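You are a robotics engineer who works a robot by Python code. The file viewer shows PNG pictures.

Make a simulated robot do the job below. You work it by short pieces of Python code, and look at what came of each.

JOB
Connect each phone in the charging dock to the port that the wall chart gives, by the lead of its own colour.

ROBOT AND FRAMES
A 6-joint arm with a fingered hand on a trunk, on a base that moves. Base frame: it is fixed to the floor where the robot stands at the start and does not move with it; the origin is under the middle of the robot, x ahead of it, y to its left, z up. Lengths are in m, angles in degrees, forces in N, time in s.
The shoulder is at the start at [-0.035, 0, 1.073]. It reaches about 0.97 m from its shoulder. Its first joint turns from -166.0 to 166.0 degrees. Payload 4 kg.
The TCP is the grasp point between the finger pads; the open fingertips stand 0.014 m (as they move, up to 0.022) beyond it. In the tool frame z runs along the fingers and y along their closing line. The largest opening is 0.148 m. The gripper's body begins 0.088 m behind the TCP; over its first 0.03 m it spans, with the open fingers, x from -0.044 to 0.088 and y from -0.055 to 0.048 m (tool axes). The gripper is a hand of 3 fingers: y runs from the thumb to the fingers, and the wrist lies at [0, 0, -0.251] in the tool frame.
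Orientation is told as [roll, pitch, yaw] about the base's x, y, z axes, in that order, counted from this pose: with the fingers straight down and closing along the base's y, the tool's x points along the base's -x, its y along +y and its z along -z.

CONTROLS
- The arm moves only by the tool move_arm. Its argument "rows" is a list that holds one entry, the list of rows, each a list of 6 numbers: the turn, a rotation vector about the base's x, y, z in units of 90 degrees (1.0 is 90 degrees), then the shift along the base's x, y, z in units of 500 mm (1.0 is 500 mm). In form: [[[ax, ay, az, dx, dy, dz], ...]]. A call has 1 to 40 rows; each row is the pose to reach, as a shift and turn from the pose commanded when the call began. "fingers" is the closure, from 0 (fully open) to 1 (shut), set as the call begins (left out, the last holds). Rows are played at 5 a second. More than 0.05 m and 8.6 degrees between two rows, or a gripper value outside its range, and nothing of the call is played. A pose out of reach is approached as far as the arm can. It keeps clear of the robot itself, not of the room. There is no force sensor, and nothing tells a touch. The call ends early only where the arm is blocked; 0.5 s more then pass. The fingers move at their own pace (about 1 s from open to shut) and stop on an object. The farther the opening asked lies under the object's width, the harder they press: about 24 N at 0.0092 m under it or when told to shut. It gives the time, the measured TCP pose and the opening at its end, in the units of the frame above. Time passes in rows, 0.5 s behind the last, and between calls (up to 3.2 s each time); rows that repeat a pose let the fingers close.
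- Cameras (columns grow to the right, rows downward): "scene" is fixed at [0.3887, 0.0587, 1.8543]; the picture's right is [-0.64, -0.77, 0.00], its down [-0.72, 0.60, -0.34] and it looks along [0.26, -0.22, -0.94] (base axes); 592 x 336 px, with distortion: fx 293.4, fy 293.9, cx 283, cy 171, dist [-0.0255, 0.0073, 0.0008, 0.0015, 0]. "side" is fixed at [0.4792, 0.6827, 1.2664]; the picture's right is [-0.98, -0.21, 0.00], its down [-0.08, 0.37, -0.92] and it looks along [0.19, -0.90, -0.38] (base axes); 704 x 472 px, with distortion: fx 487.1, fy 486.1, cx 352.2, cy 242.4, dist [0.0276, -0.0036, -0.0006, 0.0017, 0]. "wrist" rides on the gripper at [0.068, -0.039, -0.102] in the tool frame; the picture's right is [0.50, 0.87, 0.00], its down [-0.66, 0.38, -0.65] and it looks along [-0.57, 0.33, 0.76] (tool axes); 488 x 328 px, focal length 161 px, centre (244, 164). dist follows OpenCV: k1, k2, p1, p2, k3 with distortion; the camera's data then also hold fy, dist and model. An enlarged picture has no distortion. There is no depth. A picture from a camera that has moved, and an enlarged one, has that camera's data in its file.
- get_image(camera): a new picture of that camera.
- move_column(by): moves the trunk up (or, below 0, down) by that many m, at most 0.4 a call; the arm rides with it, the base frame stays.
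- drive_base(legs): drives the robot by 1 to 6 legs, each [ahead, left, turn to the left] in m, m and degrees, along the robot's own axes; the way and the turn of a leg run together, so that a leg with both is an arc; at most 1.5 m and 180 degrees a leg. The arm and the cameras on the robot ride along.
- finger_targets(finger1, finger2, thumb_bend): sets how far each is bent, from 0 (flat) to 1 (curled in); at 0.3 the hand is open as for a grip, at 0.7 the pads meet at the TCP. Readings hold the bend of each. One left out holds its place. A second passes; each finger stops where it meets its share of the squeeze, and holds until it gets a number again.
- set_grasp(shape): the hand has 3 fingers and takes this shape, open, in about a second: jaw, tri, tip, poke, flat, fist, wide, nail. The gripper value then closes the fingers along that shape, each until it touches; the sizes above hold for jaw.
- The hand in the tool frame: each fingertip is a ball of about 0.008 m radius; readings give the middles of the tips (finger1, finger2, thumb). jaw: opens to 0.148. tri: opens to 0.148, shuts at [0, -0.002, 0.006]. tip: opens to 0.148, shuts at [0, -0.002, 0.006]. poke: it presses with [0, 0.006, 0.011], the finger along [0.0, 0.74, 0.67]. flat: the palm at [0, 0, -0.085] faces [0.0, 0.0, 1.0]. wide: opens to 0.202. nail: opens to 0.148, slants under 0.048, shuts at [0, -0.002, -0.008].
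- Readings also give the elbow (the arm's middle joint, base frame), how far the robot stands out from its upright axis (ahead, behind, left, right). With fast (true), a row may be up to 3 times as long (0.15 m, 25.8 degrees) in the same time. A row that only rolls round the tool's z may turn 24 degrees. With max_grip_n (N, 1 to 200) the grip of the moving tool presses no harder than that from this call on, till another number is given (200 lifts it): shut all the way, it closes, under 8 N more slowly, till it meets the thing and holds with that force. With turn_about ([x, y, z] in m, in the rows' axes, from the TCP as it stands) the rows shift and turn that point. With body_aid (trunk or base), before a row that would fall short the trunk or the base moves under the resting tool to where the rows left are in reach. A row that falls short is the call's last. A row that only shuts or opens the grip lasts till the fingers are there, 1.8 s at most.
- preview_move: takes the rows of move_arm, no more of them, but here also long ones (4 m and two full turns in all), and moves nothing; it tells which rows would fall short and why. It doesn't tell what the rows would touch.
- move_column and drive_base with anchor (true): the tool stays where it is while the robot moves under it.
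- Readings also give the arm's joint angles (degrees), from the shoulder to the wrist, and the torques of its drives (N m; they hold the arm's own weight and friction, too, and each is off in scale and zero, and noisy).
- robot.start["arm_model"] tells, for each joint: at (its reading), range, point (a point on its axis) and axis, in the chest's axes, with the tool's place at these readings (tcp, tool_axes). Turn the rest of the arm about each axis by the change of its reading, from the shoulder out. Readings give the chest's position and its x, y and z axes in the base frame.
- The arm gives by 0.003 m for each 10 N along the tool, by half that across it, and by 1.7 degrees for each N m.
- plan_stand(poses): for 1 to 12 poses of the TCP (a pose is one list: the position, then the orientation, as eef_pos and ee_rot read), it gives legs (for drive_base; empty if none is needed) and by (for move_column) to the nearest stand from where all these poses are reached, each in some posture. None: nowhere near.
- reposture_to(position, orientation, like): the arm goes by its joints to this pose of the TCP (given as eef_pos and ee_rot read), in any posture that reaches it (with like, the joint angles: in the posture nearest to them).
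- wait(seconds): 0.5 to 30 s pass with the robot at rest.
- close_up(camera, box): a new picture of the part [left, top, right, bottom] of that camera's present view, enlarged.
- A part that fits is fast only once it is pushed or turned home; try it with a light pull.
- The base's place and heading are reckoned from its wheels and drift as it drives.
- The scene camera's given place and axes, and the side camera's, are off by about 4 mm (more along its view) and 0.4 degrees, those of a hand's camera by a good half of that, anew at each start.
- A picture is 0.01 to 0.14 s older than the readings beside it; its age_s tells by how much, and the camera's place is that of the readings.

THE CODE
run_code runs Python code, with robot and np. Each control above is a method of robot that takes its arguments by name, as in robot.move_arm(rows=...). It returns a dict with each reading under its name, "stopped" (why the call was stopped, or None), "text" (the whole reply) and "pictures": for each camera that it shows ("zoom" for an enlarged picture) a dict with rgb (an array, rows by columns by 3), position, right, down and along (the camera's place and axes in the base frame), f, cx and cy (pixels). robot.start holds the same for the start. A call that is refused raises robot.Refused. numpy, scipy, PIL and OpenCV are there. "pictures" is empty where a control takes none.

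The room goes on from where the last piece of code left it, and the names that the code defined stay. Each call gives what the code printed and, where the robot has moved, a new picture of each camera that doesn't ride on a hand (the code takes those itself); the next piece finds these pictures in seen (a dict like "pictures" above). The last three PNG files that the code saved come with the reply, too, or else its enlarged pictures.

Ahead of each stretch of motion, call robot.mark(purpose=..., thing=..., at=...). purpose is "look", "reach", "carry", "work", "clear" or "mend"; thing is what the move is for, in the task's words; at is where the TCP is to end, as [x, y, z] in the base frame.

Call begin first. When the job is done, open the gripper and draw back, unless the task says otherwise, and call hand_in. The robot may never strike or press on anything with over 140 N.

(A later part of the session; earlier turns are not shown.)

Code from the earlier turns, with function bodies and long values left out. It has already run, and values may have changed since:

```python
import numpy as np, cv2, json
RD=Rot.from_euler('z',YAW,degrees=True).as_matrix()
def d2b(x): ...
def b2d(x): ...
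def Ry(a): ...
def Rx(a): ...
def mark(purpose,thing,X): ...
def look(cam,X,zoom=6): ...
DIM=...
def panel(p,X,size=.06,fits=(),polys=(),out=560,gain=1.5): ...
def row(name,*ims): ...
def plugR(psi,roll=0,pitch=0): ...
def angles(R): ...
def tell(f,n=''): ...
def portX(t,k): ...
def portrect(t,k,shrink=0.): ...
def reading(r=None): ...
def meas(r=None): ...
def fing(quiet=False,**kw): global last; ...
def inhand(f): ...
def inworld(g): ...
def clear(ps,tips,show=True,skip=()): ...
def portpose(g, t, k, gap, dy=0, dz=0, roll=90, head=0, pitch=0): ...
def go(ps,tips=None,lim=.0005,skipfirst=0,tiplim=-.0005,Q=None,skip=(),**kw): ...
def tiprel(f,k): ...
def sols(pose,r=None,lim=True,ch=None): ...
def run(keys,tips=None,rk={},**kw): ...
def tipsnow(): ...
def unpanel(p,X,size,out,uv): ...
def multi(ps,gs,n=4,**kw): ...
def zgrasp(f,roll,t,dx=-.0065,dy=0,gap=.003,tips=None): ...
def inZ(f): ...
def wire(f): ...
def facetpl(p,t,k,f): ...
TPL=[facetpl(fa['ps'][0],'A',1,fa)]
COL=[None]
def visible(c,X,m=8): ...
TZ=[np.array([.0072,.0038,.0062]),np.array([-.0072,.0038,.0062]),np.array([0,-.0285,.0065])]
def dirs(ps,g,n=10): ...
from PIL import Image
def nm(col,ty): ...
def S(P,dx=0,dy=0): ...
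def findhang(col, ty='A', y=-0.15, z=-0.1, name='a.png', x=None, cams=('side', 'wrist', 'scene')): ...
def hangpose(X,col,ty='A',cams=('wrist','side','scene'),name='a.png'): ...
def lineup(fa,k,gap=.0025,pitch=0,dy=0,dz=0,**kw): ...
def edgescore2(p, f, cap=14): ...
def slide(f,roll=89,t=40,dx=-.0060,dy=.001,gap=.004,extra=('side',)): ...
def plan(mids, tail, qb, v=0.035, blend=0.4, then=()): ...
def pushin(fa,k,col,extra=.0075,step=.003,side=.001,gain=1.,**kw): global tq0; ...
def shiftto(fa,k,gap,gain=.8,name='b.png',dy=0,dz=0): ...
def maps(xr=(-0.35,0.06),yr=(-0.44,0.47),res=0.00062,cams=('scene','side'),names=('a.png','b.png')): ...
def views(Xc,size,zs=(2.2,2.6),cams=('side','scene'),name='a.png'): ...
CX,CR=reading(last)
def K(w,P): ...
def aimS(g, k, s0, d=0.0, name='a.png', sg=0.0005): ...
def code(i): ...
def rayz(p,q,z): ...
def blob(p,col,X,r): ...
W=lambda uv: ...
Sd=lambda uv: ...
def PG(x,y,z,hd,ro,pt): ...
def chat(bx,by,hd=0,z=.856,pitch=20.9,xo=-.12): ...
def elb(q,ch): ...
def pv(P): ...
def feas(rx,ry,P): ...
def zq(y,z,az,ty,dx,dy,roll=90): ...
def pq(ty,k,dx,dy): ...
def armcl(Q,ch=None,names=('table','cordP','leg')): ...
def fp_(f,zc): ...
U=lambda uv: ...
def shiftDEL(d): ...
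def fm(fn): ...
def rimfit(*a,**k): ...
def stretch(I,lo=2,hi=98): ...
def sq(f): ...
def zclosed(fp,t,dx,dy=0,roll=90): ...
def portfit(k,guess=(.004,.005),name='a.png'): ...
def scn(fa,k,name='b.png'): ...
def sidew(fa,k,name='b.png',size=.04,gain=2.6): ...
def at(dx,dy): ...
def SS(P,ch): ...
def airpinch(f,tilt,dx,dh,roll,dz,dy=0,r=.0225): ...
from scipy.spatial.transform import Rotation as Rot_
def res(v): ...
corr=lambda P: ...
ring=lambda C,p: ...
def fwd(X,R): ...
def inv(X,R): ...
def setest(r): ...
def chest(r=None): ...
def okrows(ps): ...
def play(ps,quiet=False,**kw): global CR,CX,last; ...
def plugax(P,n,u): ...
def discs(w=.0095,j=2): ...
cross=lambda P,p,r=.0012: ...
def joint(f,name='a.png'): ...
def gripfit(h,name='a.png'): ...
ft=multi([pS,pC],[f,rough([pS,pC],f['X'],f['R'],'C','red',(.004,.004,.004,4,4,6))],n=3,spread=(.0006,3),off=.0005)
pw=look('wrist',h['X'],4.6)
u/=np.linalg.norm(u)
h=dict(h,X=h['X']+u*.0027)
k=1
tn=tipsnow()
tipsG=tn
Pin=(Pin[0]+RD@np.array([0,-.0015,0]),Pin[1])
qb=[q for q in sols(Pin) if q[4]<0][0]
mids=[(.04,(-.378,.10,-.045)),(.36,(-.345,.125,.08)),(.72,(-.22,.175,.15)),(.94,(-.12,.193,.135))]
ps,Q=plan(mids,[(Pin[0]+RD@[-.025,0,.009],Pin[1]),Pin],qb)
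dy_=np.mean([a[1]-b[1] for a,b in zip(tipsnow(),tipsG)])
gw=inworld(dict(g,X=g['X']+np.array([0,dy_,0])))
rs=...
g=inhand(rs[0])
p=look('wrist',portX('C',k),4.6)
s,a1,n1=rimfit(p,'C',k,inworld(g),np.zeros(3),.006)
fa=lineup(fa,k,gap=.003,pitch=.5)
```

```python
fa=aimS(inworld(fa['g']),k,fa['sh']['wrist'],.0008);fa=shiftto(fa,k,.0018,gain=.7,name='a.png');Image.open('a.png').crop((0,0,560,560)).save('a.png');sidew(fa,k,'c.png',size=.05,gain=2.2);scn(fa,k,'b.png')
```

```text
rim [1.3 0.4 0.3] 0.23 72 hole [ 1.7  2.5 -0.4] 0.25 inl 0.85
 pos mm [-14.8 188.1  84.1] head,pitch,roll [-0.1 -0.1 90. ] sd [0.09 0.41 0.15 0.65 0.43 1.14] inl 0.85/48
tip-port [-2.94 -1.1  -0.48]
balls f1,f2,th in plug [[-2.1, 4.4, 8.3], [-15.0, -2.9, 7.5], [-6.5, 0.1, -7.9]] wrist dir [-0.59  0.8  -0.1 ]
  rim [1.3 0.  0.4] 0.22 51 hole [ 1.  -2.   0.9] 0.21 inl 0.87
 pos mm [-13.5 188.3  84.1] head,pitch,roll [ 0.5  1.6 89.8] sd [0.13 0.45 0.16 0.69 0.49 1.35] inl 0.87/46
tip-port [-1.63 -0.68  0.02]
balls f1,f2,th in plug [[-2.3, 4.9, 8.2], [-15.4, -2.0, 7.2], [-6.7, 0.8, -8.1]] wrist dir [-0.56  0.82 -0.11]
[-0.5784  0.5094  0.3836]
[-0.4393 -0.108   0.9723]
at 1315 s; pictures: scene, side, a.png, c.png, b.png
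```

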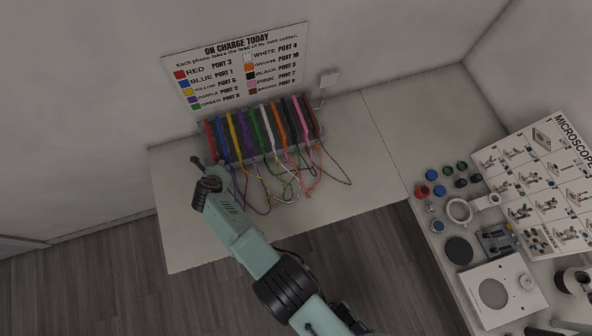

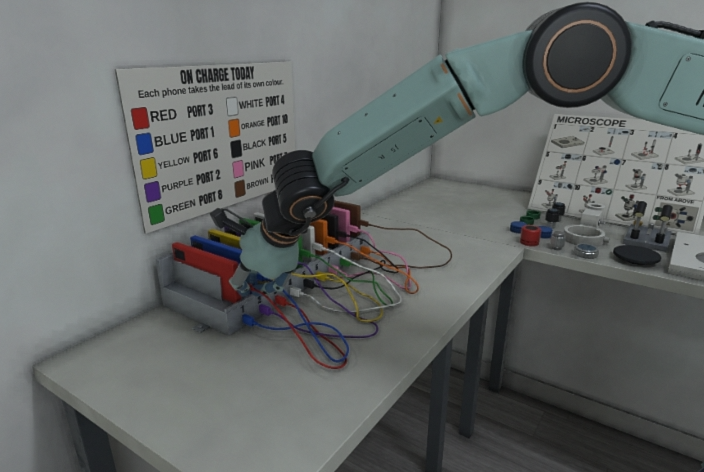

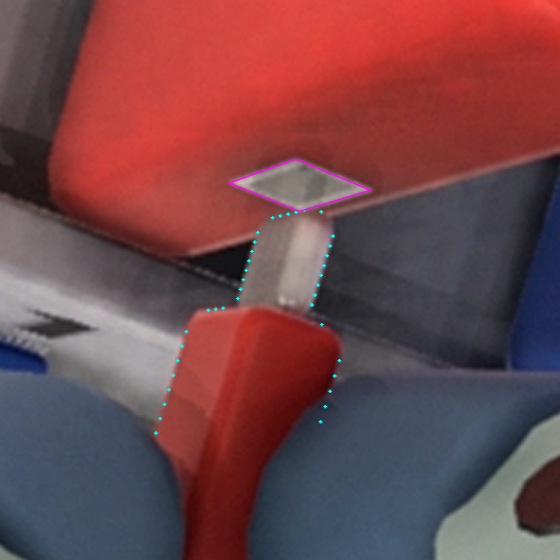

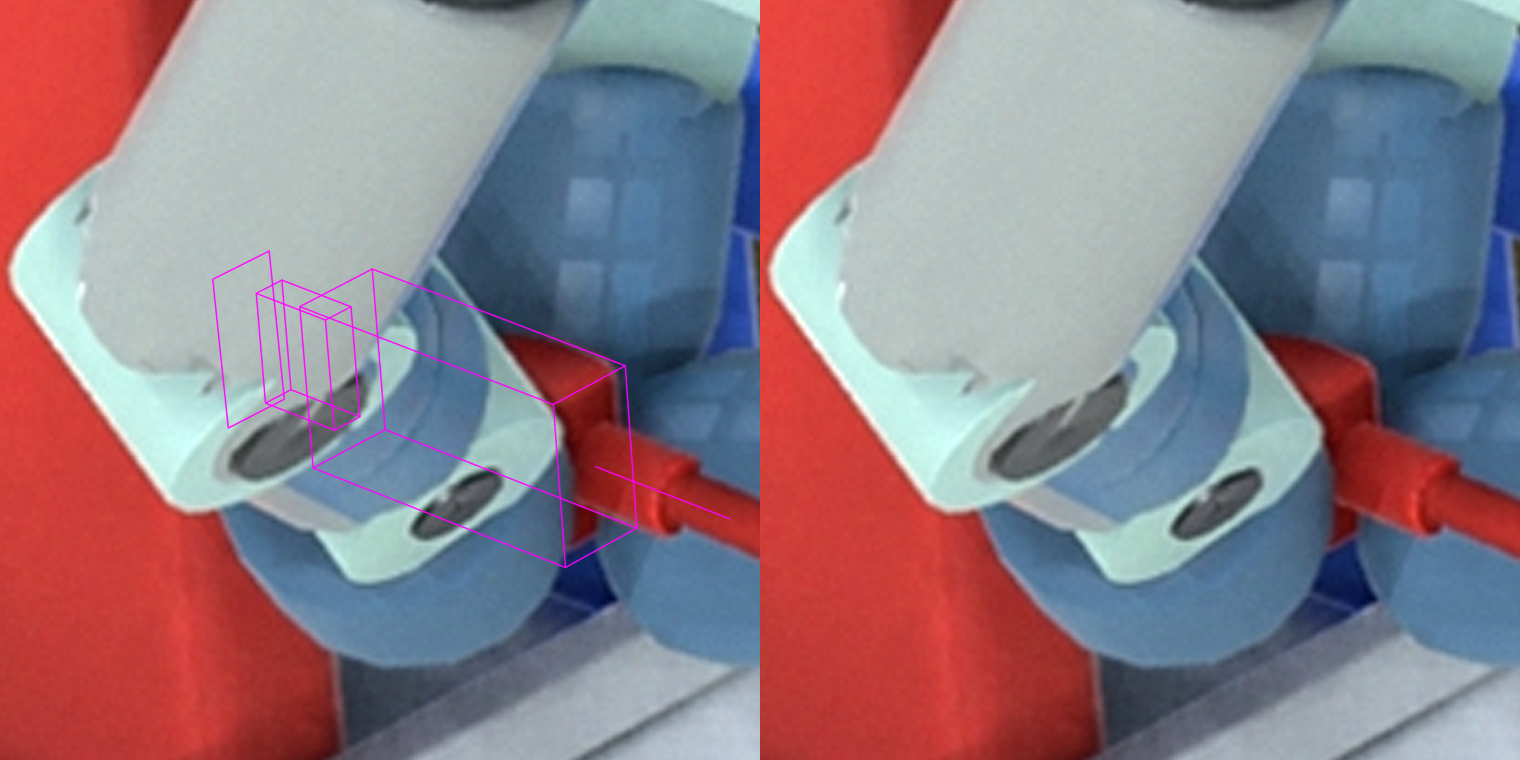

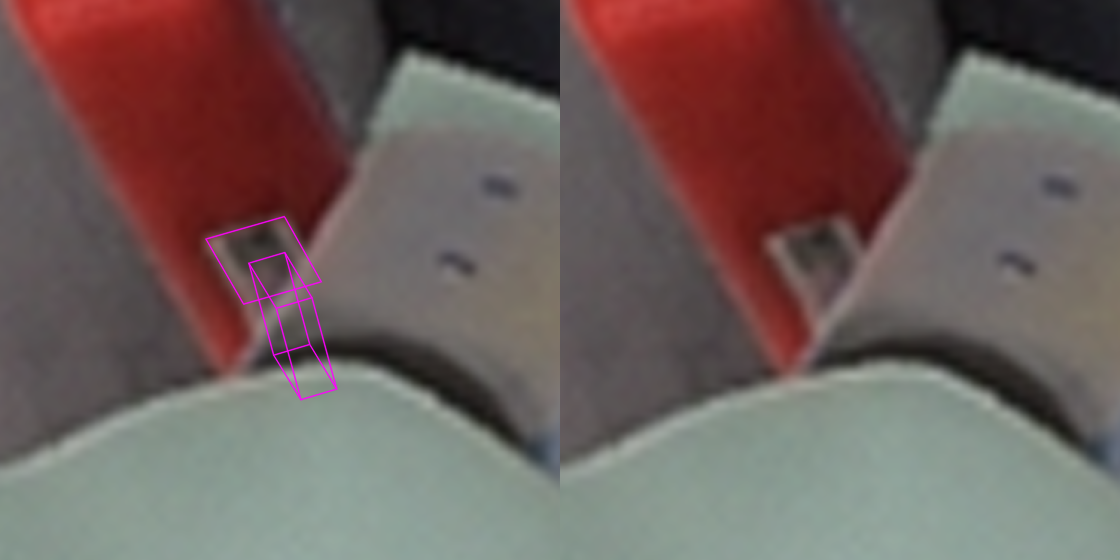

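```python
TPL[0]=facetpl(fa['ps'][0],'C',k,fa);h=pushin(fa,k,'red',extra=.007,side=.003,gain=.75,step=.0025)
```

```text
t 1316.3  D [-12.  185.9  90.2] read-cmd [-2.3 -0.1 -0.5] bend [0.71, 0.7, 0.69] tips [[5.4, 3.3, 4.4], [-8.3, 1.5, 5.8], [-0.4, -11.6, 7.3]] F [-7.8 -0.  -2.1]
  rim weak 0 14
tip-port [ 0.4  0.2 -0.1] [-12.6  -0.4  89.5] shift [-3.6  0.   0.4] inl 0.28/39 rim 0.00/14 best [(0.5, -14, 2.18), (0.5, -16, 2.14), (0.5, -12, 2.14)]
balls f1,f2,th in plug [[4.3, 5.7, 10.9], [-5.9, -3.7, 10.4], [0.0, -0.6, -3.5]] wrist dir [-0.6   0.8   0.03]
balls f1,f2,th in plug [[4.3, 5.7, 10.9], [-5.9, -3.7, 10.4], [0.0, -0.6, -3.5]] wrist dir [-0.6   0.8   0.03]
at 1316 s; pictures: scene, side, a.png
```

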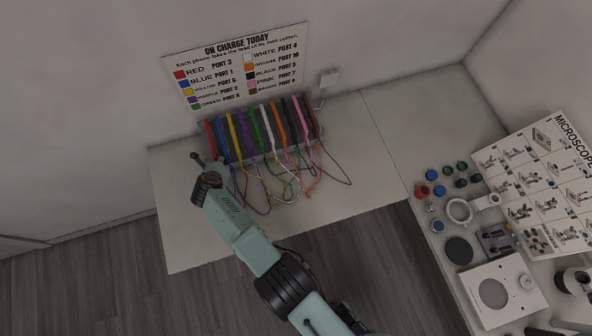

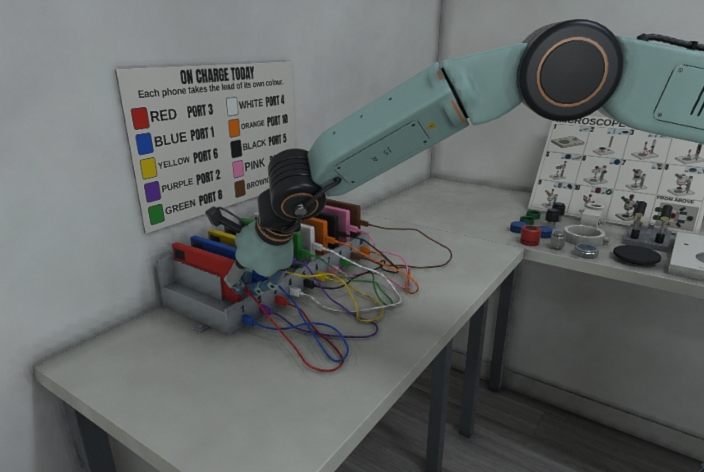

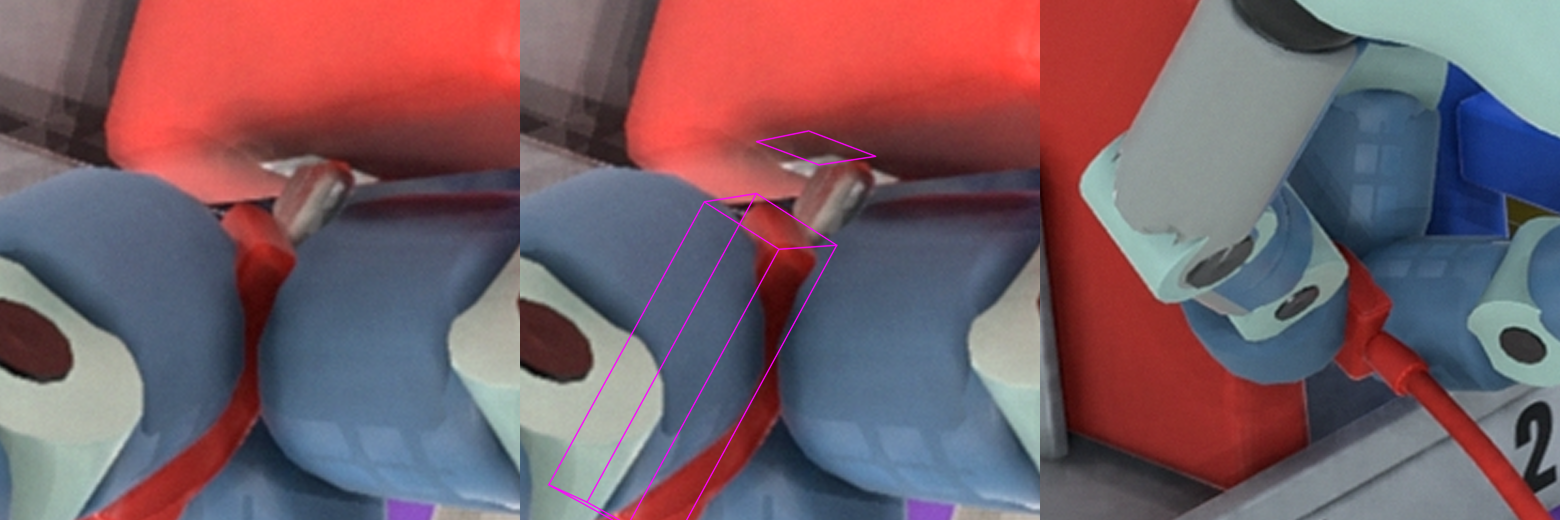

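```python
Xv=portX('C',1)-RD[:,0]*.014;pw=look('wrist',Xv,3.6);pS=look('side',Xv,6);pC=look('scene',Xv,6)
row('a.png',panel(pw,Xv,.06,out=760,gain=1.6),panel(pS,Xv,.06,[],[portrect('C',1)],out=760,gain=2.0))
row('b.png',panel(pC,Xv,.08,[],[portrect('C',1)],out=600,gain=1.6),panel(pS,portX('C',1)+RD@np.array([.05,0,0]),.2,[],[portrect('C',1)],out=600,gain=1.6))
```

```text
at 1316 s; pictures: a.png, b.png
```

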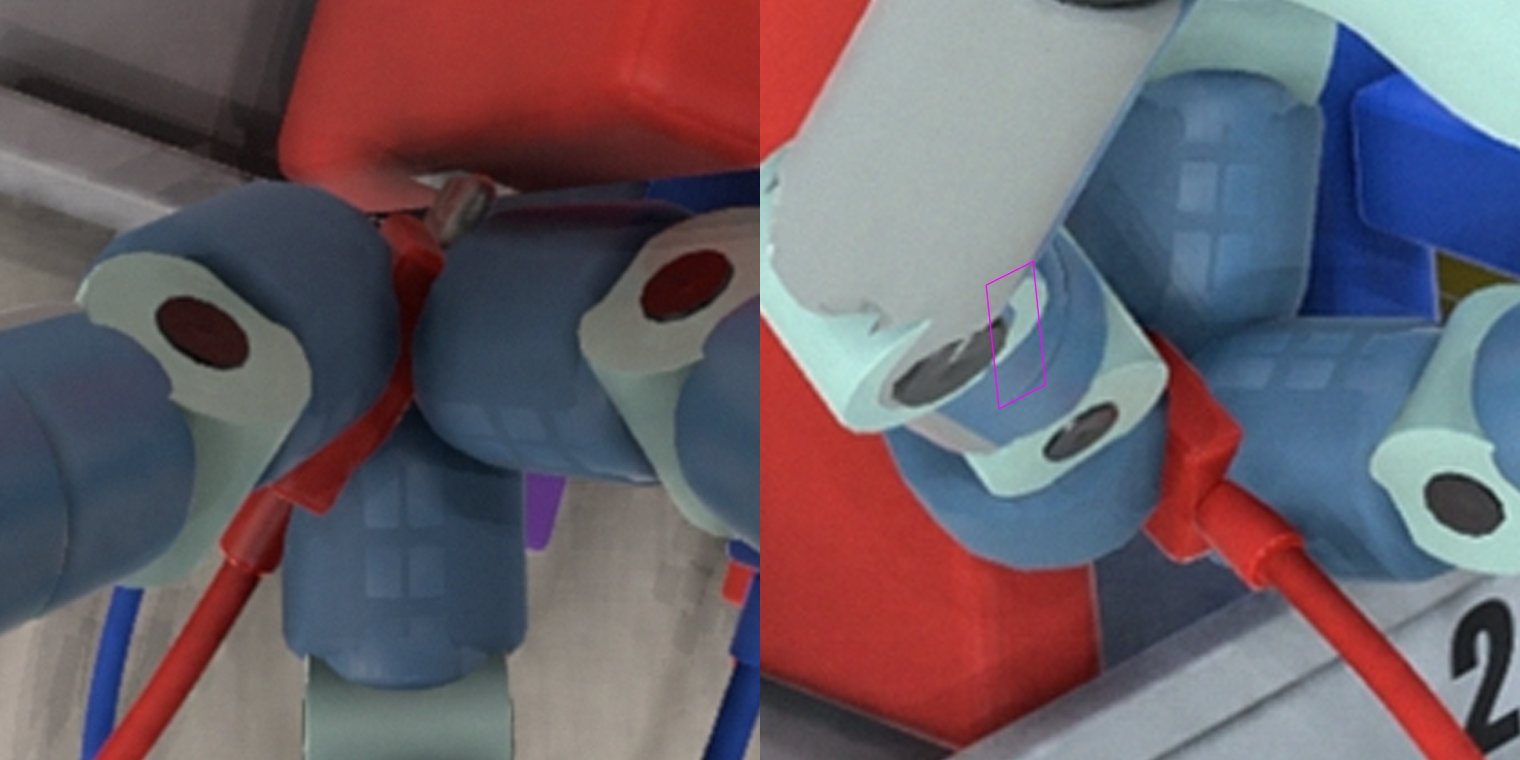

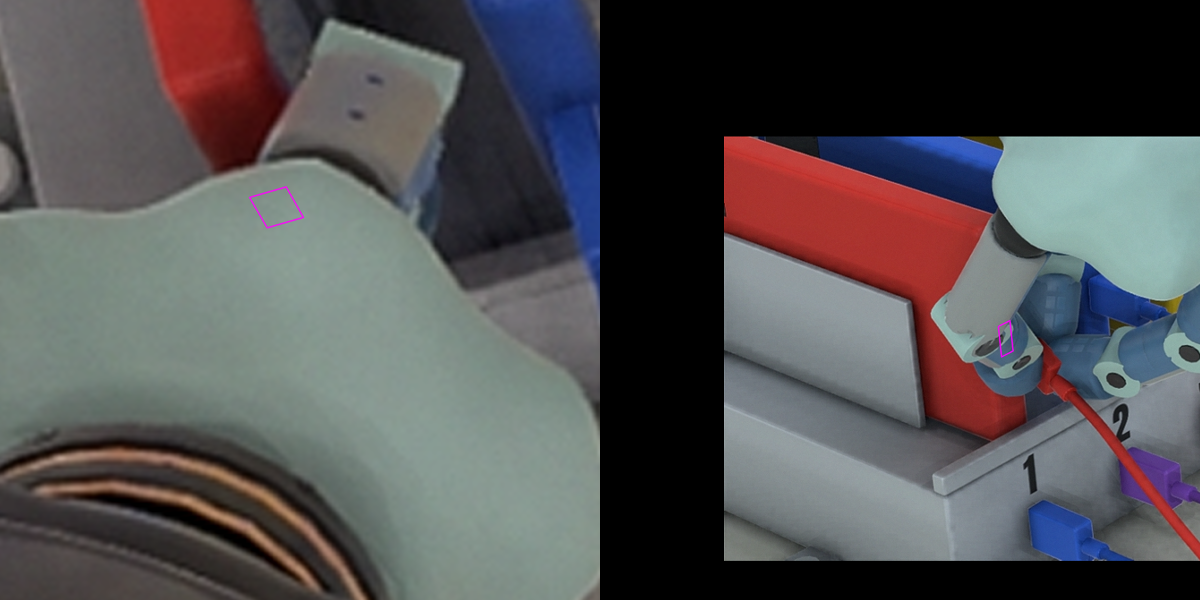

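```python
s=RD@np.array([-.0015,0,0]);p=look('wrist',portX('C',1),4.6);s_,a1,n1=rimfit(p,'C',1,dict(fa,X=fa['X']-RD[:,0]*.2),s,.004);print(None if s_ is None else s_@RD*1e3,a1,n1)
s=s_ if s_ is not None and a1>.08 else s
pw=look('wrist',Xv,4.6);pw=dict(pw,position=pw['position']+s);pS=look('side',Xv,6)
gs=[]
for pt in (18,26):
  for hd in (-12,-6):
    for rl in (80,95):
        R_=plugR(hd,rl,pt);gs.append(dict(X=portX('C',1)+RD@np.array([.0,0,.0])-R_[:,0]*.0179,R=R_,ty='C',d=DIM['C']))
COL[0]=None;hj=multi([pw,pS],gs,n=3,spread=(.001,4),off=.0005,sig=(.003,.003,.003,.2,.2,.2));COL[0]='red';tell(hj);print(tiprel(hj,1)*1e3);inZ(dict(hj,X=hj['X']-s))
row('a.png',*[panel(p_,Xv,.05,[hj],wire(hj),out=700,gain=1.9) for p_ in (pw,pS)])
```

```text
[-2.4942  1.8814 -0.8113] 0.18285419 72
 pos mm [ -9.9 195.3  78.6] head,pitch,roll [-19.9   2.5  92.3] sd [0.32 0.97 0.29 1.36 0.73 2.32] inl 0.60/47
[ 0.8645  0.0382 -5.1752]
balls f1,f2,th in plug [[6.3, 10.7, 9.9], [-4.4, 1.9, 11.1], [-0.2, 4.1, -3.5]] wrist dir [-0.55  0.83  0.07]
at 1316 s; pictures: a.png
```

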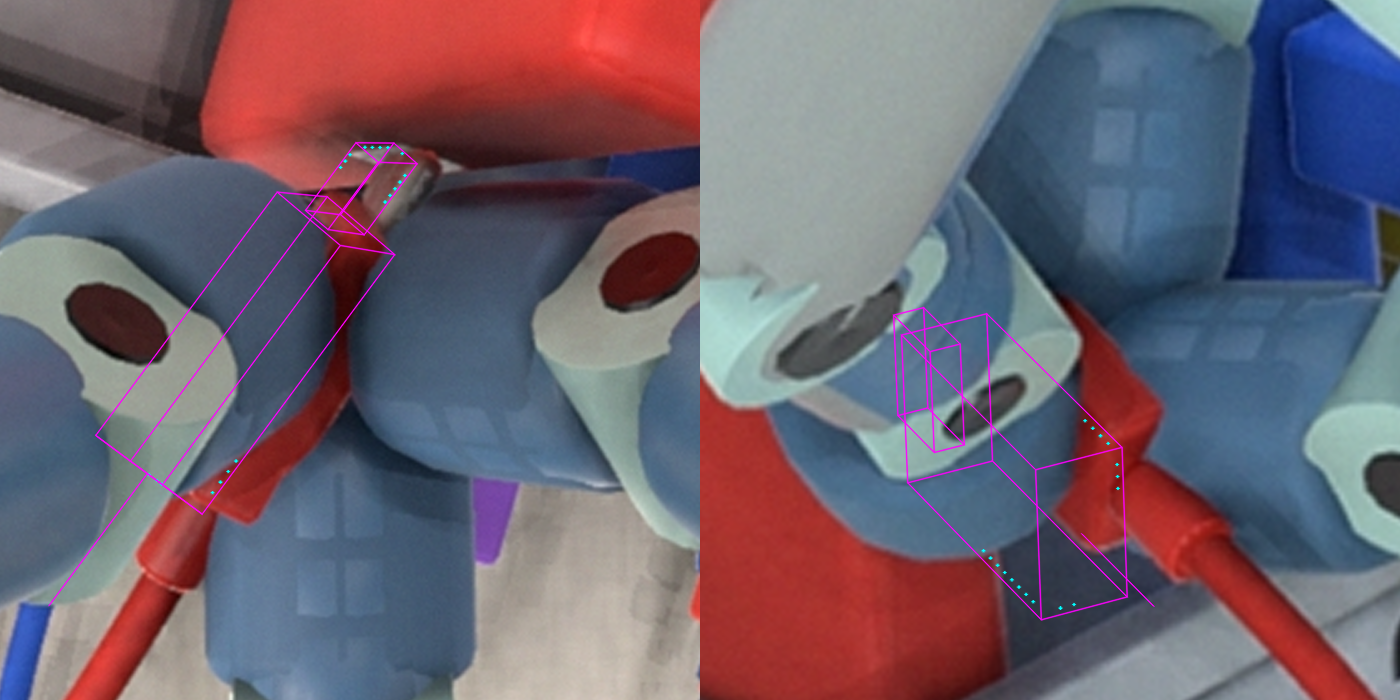

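```python
def tri2(pa,qa,pb,qb):
    A=np.zeros((3,3));b=np.zeros(3)
    for p_,q_ in ((pa,qa),(pb,qb)):
        d_=p_['along']+p_['right']*(q_[0]-p_['cx'])/p_['f']+p_['down']*(q_[1]-p_['cy'])/p_['f'];d_/=np.linalg.norm(d_);M=np.eye(3)-np.outer(d_,d_);A+=M;b+=M@p_['position']
    return np.linalg.solve(A,b)
U=lambda p_,uv:unpanel(p_,Xv,.05,700,uv)
Pe=tri2(pw,U(pw,(165,572)),pS,U(pS,(503,551)));Pc=tri2(pw,U(pw,(250,522)),pS,U(pS,(461,408)));print(b2d(Pe)*1e3,b2d(Pc)*1e3)
gs=[]
for pt in (16,22,28):
  for hd in (-12,-6):
    for rl in (85,100):
        R_=plugR(hd,rl,pt);gs.append(dict(X=Pe+R_[:,0]*.0195,R=R_,ty='C',d=DIM['C']))
sc=[edgescore2(pw,g_)+edgescore2(pS,g_) for g_ in gs];o_=np.argsort(sc)[::-1][:4]
hj=multi([pw,pS],[gs[i] for i in o_],n=3,spread=(.0005,3),off=.0005,sig=(.001,.001,.001,.1,.1,.1));tell(hj);print(tiprel(hj,1)*1e3);inZ(dict(hj,X=hj['X']-s))
row('a.png',*[panel(p_,Xv,.05,[hj],wire(hj),out=700,gain=1.9) for p_ in (pw,pS)])
```

```text
[-27.7519 195.0495  76.7875] [-21.9557 192.4669  85.276 ]
 pos mm [-10.1 191.4  82.1] head,pitch,roll [-14.   13.1  84.2] sd [0.11 0.85 0.16 1.62 0.48 2.1 ] inl 0.48/63
[ 0.7794 -2.0155  1.5575]
balls f1,f2,th in plug [[5.4, 5.3, 7.6], [-6.7, -1.4, 6.7], [-0.6, 1.6, -7.1]] wrist dir [-0.4   0.91  0.13]
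at 1316 s; pictures: a.png
```

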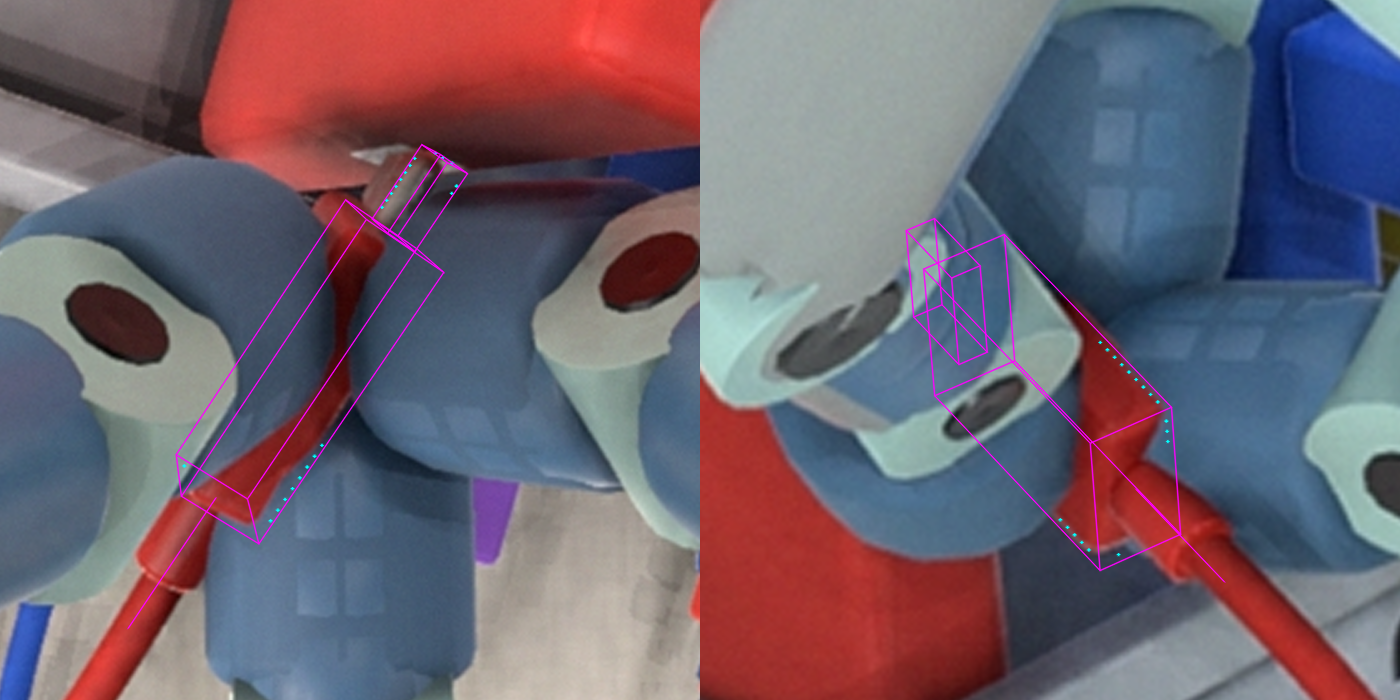

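```python
X0,R0c=meas();g=inhand(dict(hj,X=hj['X']-s));mark('mend',nm('red','C'),d2b([-.345,.098,-.115]))
play([(X0+RD@np.array([-x,y,z]),R0c) for x,y,z in ((.003,.001,0),(.008,.002,.0005),(.016,.003,.002),(.026,.004,.005))])
gw=inworld(g);p=look('wrist',gw['X'],4.6);pS=look('side',gw['X'],6)
rs=[multi([p],[dict(gw,R=gw['R']@Ry(a)@Rx(b),X=gw['X']+RD[:,1]*c)],n=1,sig=(.0015,.0015,.0015,.15,.15,.15)) for a in (-8,0,8) for b in (-8,8) for c in (0,.0015)];rs.sort(key=lambda c:-c['inl'])
for c_ in rs[:3]: print('%.2f/%d'%(c_['inl'],c_['n']),angles(c_['R']).round(1),end=' ');inZ(c_)
row('a.png',panel(p,gw['X'],.05,[rs[0]],wire(rs[0])[:6],out=560,gain=1.7),panel(pS,gw['X'],.05,out=560,gain=1.9))
```

```text
t 1317.6  D [-38.  189.9  95.2] read-cmd [ 0.6 -1.2 -0.6] bend [0.69, 0.67, 0.7] tips [[5.9, 8.4, 6.3], [-10.0, 8.8, 6.5], [-0.2, -6.3, 5.0]] F [-1.4  0.4  1.3]
0.58/26 [-22.1  14.7  98. ] balls f1,f2,th in plug [[8.6, 5.0, 9.4], [-5.5, -0.6, 14.3], [-1.2, 2.5, -3.0]] wrist dir [-0.36  0.93 -0.01]
0.52/33 [-14.5  10.2  90.8] balls f1,f2,th in plug [[7.5, 5.0, 13.3], [-6.5, -2.2, 15.8], [-0.5, 3.1, -0.4]] wrist dir [-0.44  0.9   0.03]
0.50/30 [-15.4  11.6  78.2] balls f1,f2,th in plug [[7.7, 2.3, 13.6], [-6.4, -5.0, 14.7], [-0.5, 3.6, -0.1]] wrist dir [-0.42  0.88  0.24]
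at 1318 s; pictures: scene, side, a.png
```

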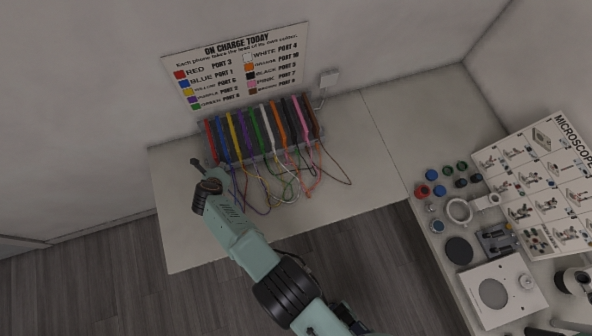

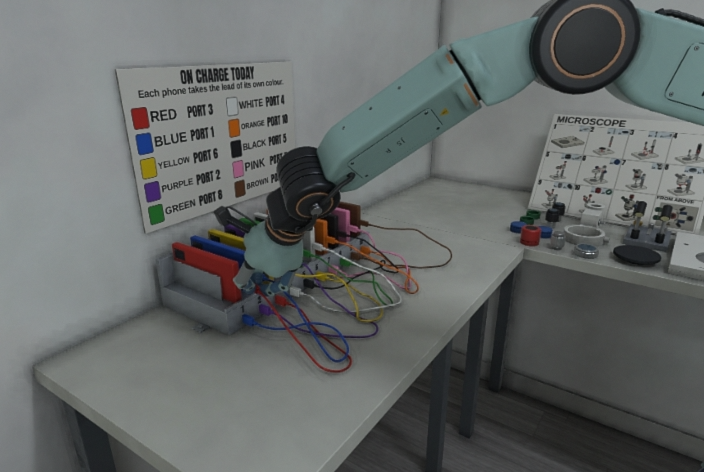

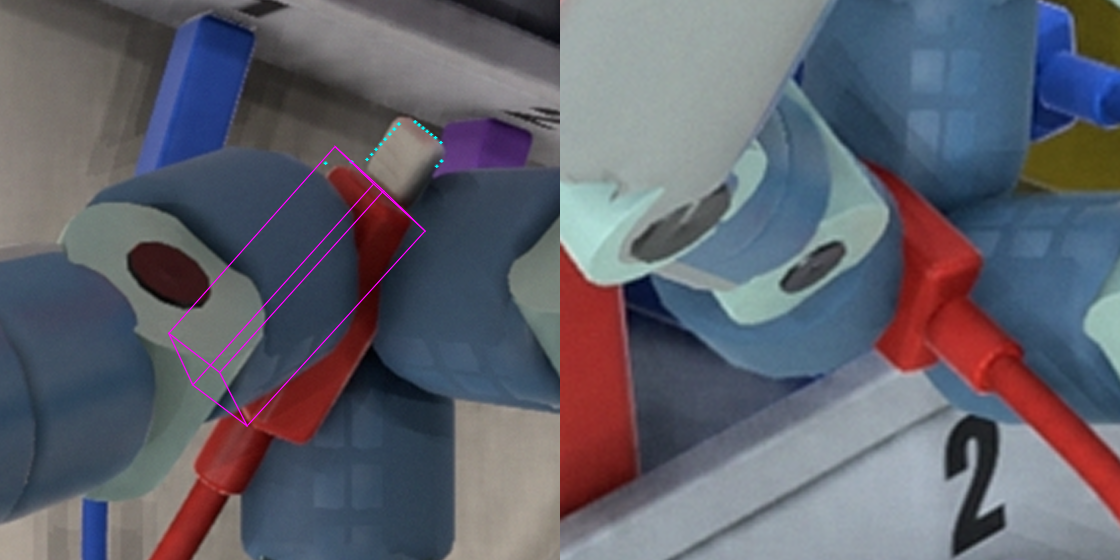

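```python
G=zgrasp(dict(ft,X=ft['X']+RD@np.array([-.002,.003,.003])),88,36,dx=0,dy=.0015,gap=0,tips=TZ);qb=[q for q in sols(G) if q[4]<0][0];print(b2d(G[0]),qb.round())
mids=[(.05,(-.11,.193,.135)),(.28,(-.22,.172,.145)),(.64,(-.345,.125,.075)),(.94,(-.378,.103,-.045))]
ps,Q=plan(mids,[G],qb,v=.033);b_=clear(ps,tipsnow());print(Q.min(0).round(),Q.max(0).round(),len(ps))
go(ps,Q=Q,lim=.002,tiplim=.002);views([-.2,.13,-.02],.40,zs=(2.4,2.4));X=meas()[0];row('b.png',panel(look('wrist',X,4),X,.07,out=480,gain=1.6))
```

```text
[-0.3451  0.1006 -0.1236] [ -3.  73. 122.   9. -70. -87.]
rows 32 variant 0 7.8 from [137. -31. -25.] to [  9. -70. -87.] twist (195, 200) q3 136.0
ph1:28.4 f1L1@0 | ph1:28.9 f1L2@0 | plC2:28.7 f1L2@0 | coC2:23.6 f2L1@0 | coC2:21.9 f2L2@0
[-21.  39.  61.   9. -70. -87.] [ -3.  73. 136. 136. -31. -25.] 32
ph1:28.4 f1L1@0 | ph1:28.9 f1L2@0 | plC2:28.7 f1L2@0 | coC2:23.6 f2L1@0 | coC2:21.9 f2L2@0
t 1324.6  D [-345.1  100.6 -123.6] read-cmd [-0.2 -0.3 -1.1] bend [0.69, 0.71, 0.67] tips [[8.7, 0.9, 6.8], [-4.1, 4.8, 5.6], [0.0, -11.7, 6.1]] F [ 19.6   6.5 -22.3]
at 1325 s; pictures: scene, side, a.png, b.png
```

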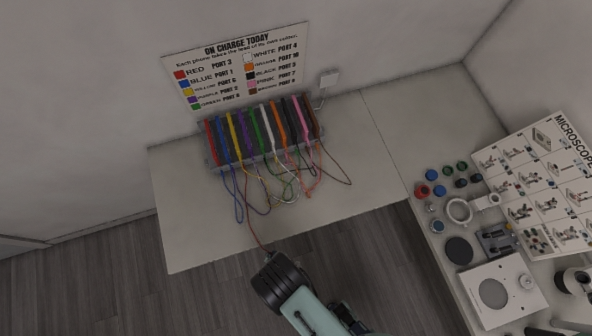

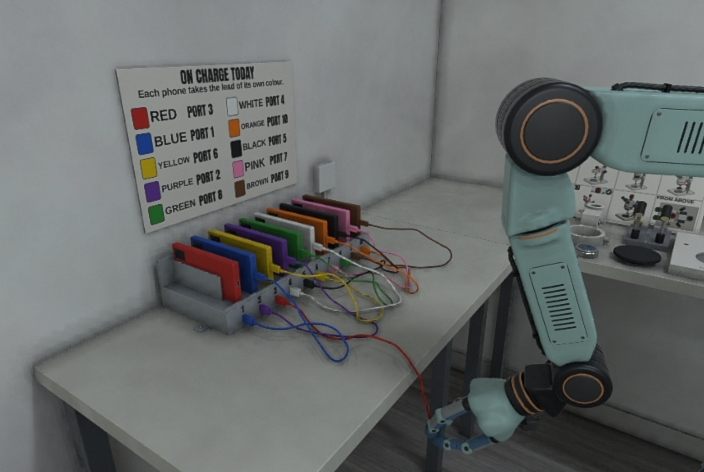

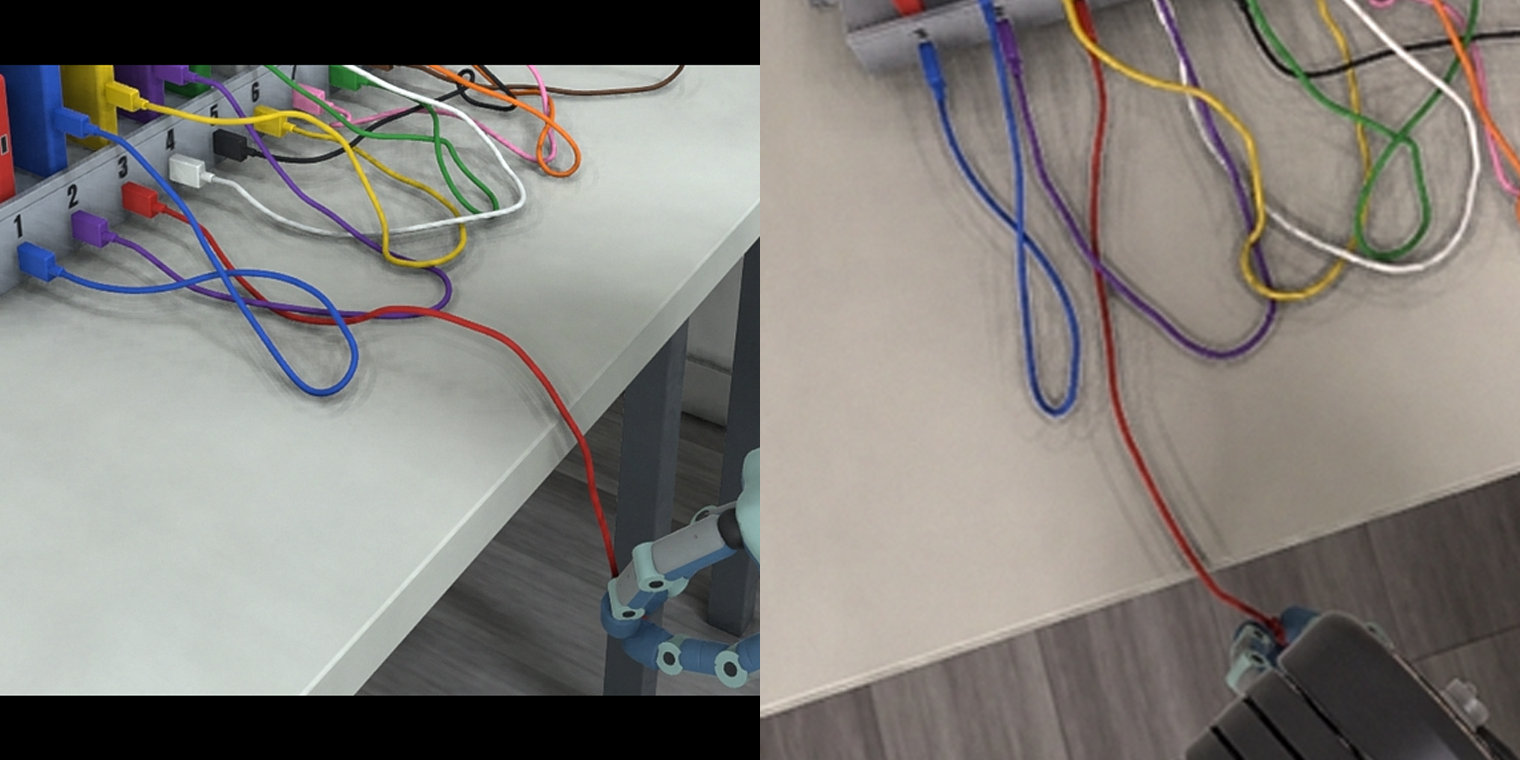

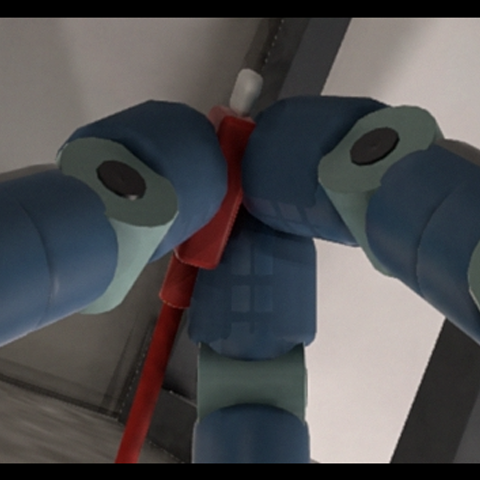

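```python
fing(finger1=.70,finger2=.70,thumb_bend=.59,quiet=True);X0,R0c=meas();P=(X0-R0c[:,2]*.036+RD@np.array([0,.012,0]),R0c);run([P],rk=dict(v=.012,show=False))
Xh=findhang('red','C',y=.11,z=-.125,name='c.png',cams=('side','wrist'));ft=hangpose(Xh,'red','C',cams=('side','wrist'),name='b.png');print(visible('scene',Xh))
row('a.png',panel(look('scene',Xh,6),Xh,.1,[],wire(ft)[:6],out=480,gain=1.6))
```

```text
t 1327.2  D [-371.   105.6  -99.6] read-cmd [-1.2 -0.8 -0.8] bend [0.7, 0.7, 0.59] tips [[8.0, 4.2, 5.8], [-6.8, 4.0, 5.8], [-0.1, -27.8, 5.8]] F [ 18.4   6.3 -20.8]
at [-332.  114. -129.] score 0.0089 2
 pos mm [-332.7  117.  -129.2] head,pitch,roll [ 18.2 -81.8 -80. ] sd [0.83 0.12 0.85 0.81 0.27 0.21] inl 0.86/152
[[-0.2, -0.5, 0.3]] axes [[0.14, 0.04, -0.99], [-0.98, -0.14, -0.14]]
True
at 1328 s; pictures: scene, side, c.png, b.png, a.png
```

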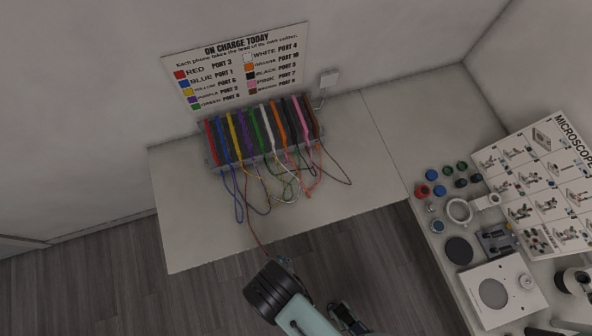

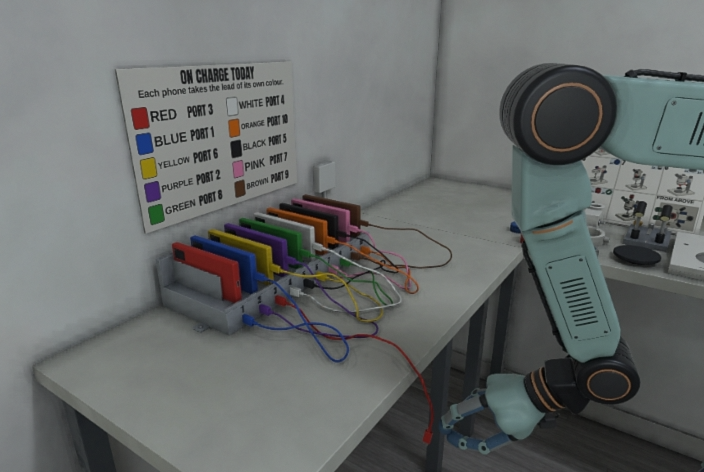

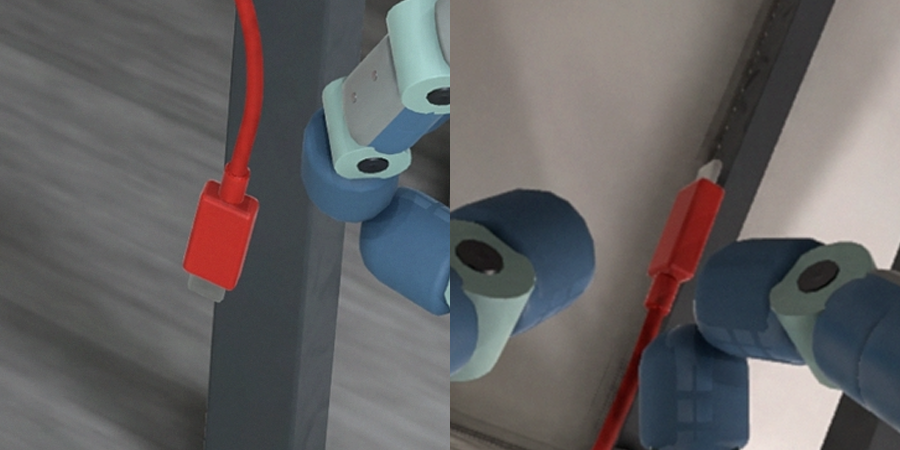

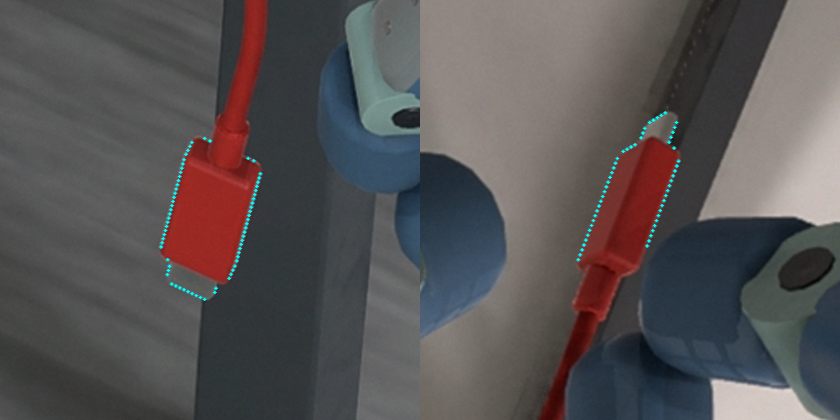

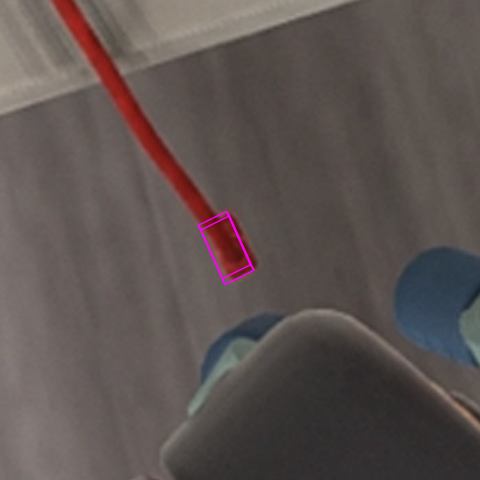

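```python
pS,pC=look('side',ft['X'],6),look('scene',ft['X'],6);fw=ft
ft=multi([pS,pC],[fw],n=4,spread=(.0005,2),off=.0003,sig=(.003,.003,.003,.03,.03,.03));tell(ft);ft=dict(ft,R=Rot_.from_matrix([fw['R'],ft['R']]).mean().as_matrix())
mark('reach',nm('red','C'),zgrasp(fw,89,35,dx=-.007,dy=.0013,gap=.004,tips=TZ)[0])
f=slide(dict(fw,R=ft['R']),89,35,-.0072,.0015,extra=('side','scene'));print(sq(f)*1e3,((reading()[0]-CX)@RD*1e3).round(1),((ft['X']-f['X'])@RD*1e3).round(1))
X0=f['X'];row('b.png',*[panel(p,X0,.09,[],[l for d_ in discs(.0085)[:2] for P in d_ for l in cross(P,p)]+wire(ft)[:6],out=760,gain=1.7) for p in (look('side',X0,6),look('scene',X0,6))])
```

```text
pos mm [-332.2  116.1 -130.2] head,pitch,roll [ 17.1 -81.7 -81.4] sd [0.38 0.06 0.36 1.09 0.63 0.23] inl 0.86/95
(np.float64(0.0042), 'f2L2', 5)

 pos mm [-333.2  116.  -128.5] head,pitch,roll [ 21.1 -80.8 -77.6] sd [0.33 1.33 0.24 0.62 0.25 1.26] inl 0.87/86
  moved [-0.8  0.5 -0.9]
balls f1,f2,th in plug [[-0.4, 5.0, 16.6], [-12.0, -3.2, 16.4], [-7.1, 1.7, -15.3]] wrist dir [-0.59  0.81  0.03]
[-6.6404  1.3288  0.585 ] [-0.5  1.2 -1.1] [ 0.9  0.1 -1.7]
at 1330 s; pictures: scene, side, a.png, b.png
```

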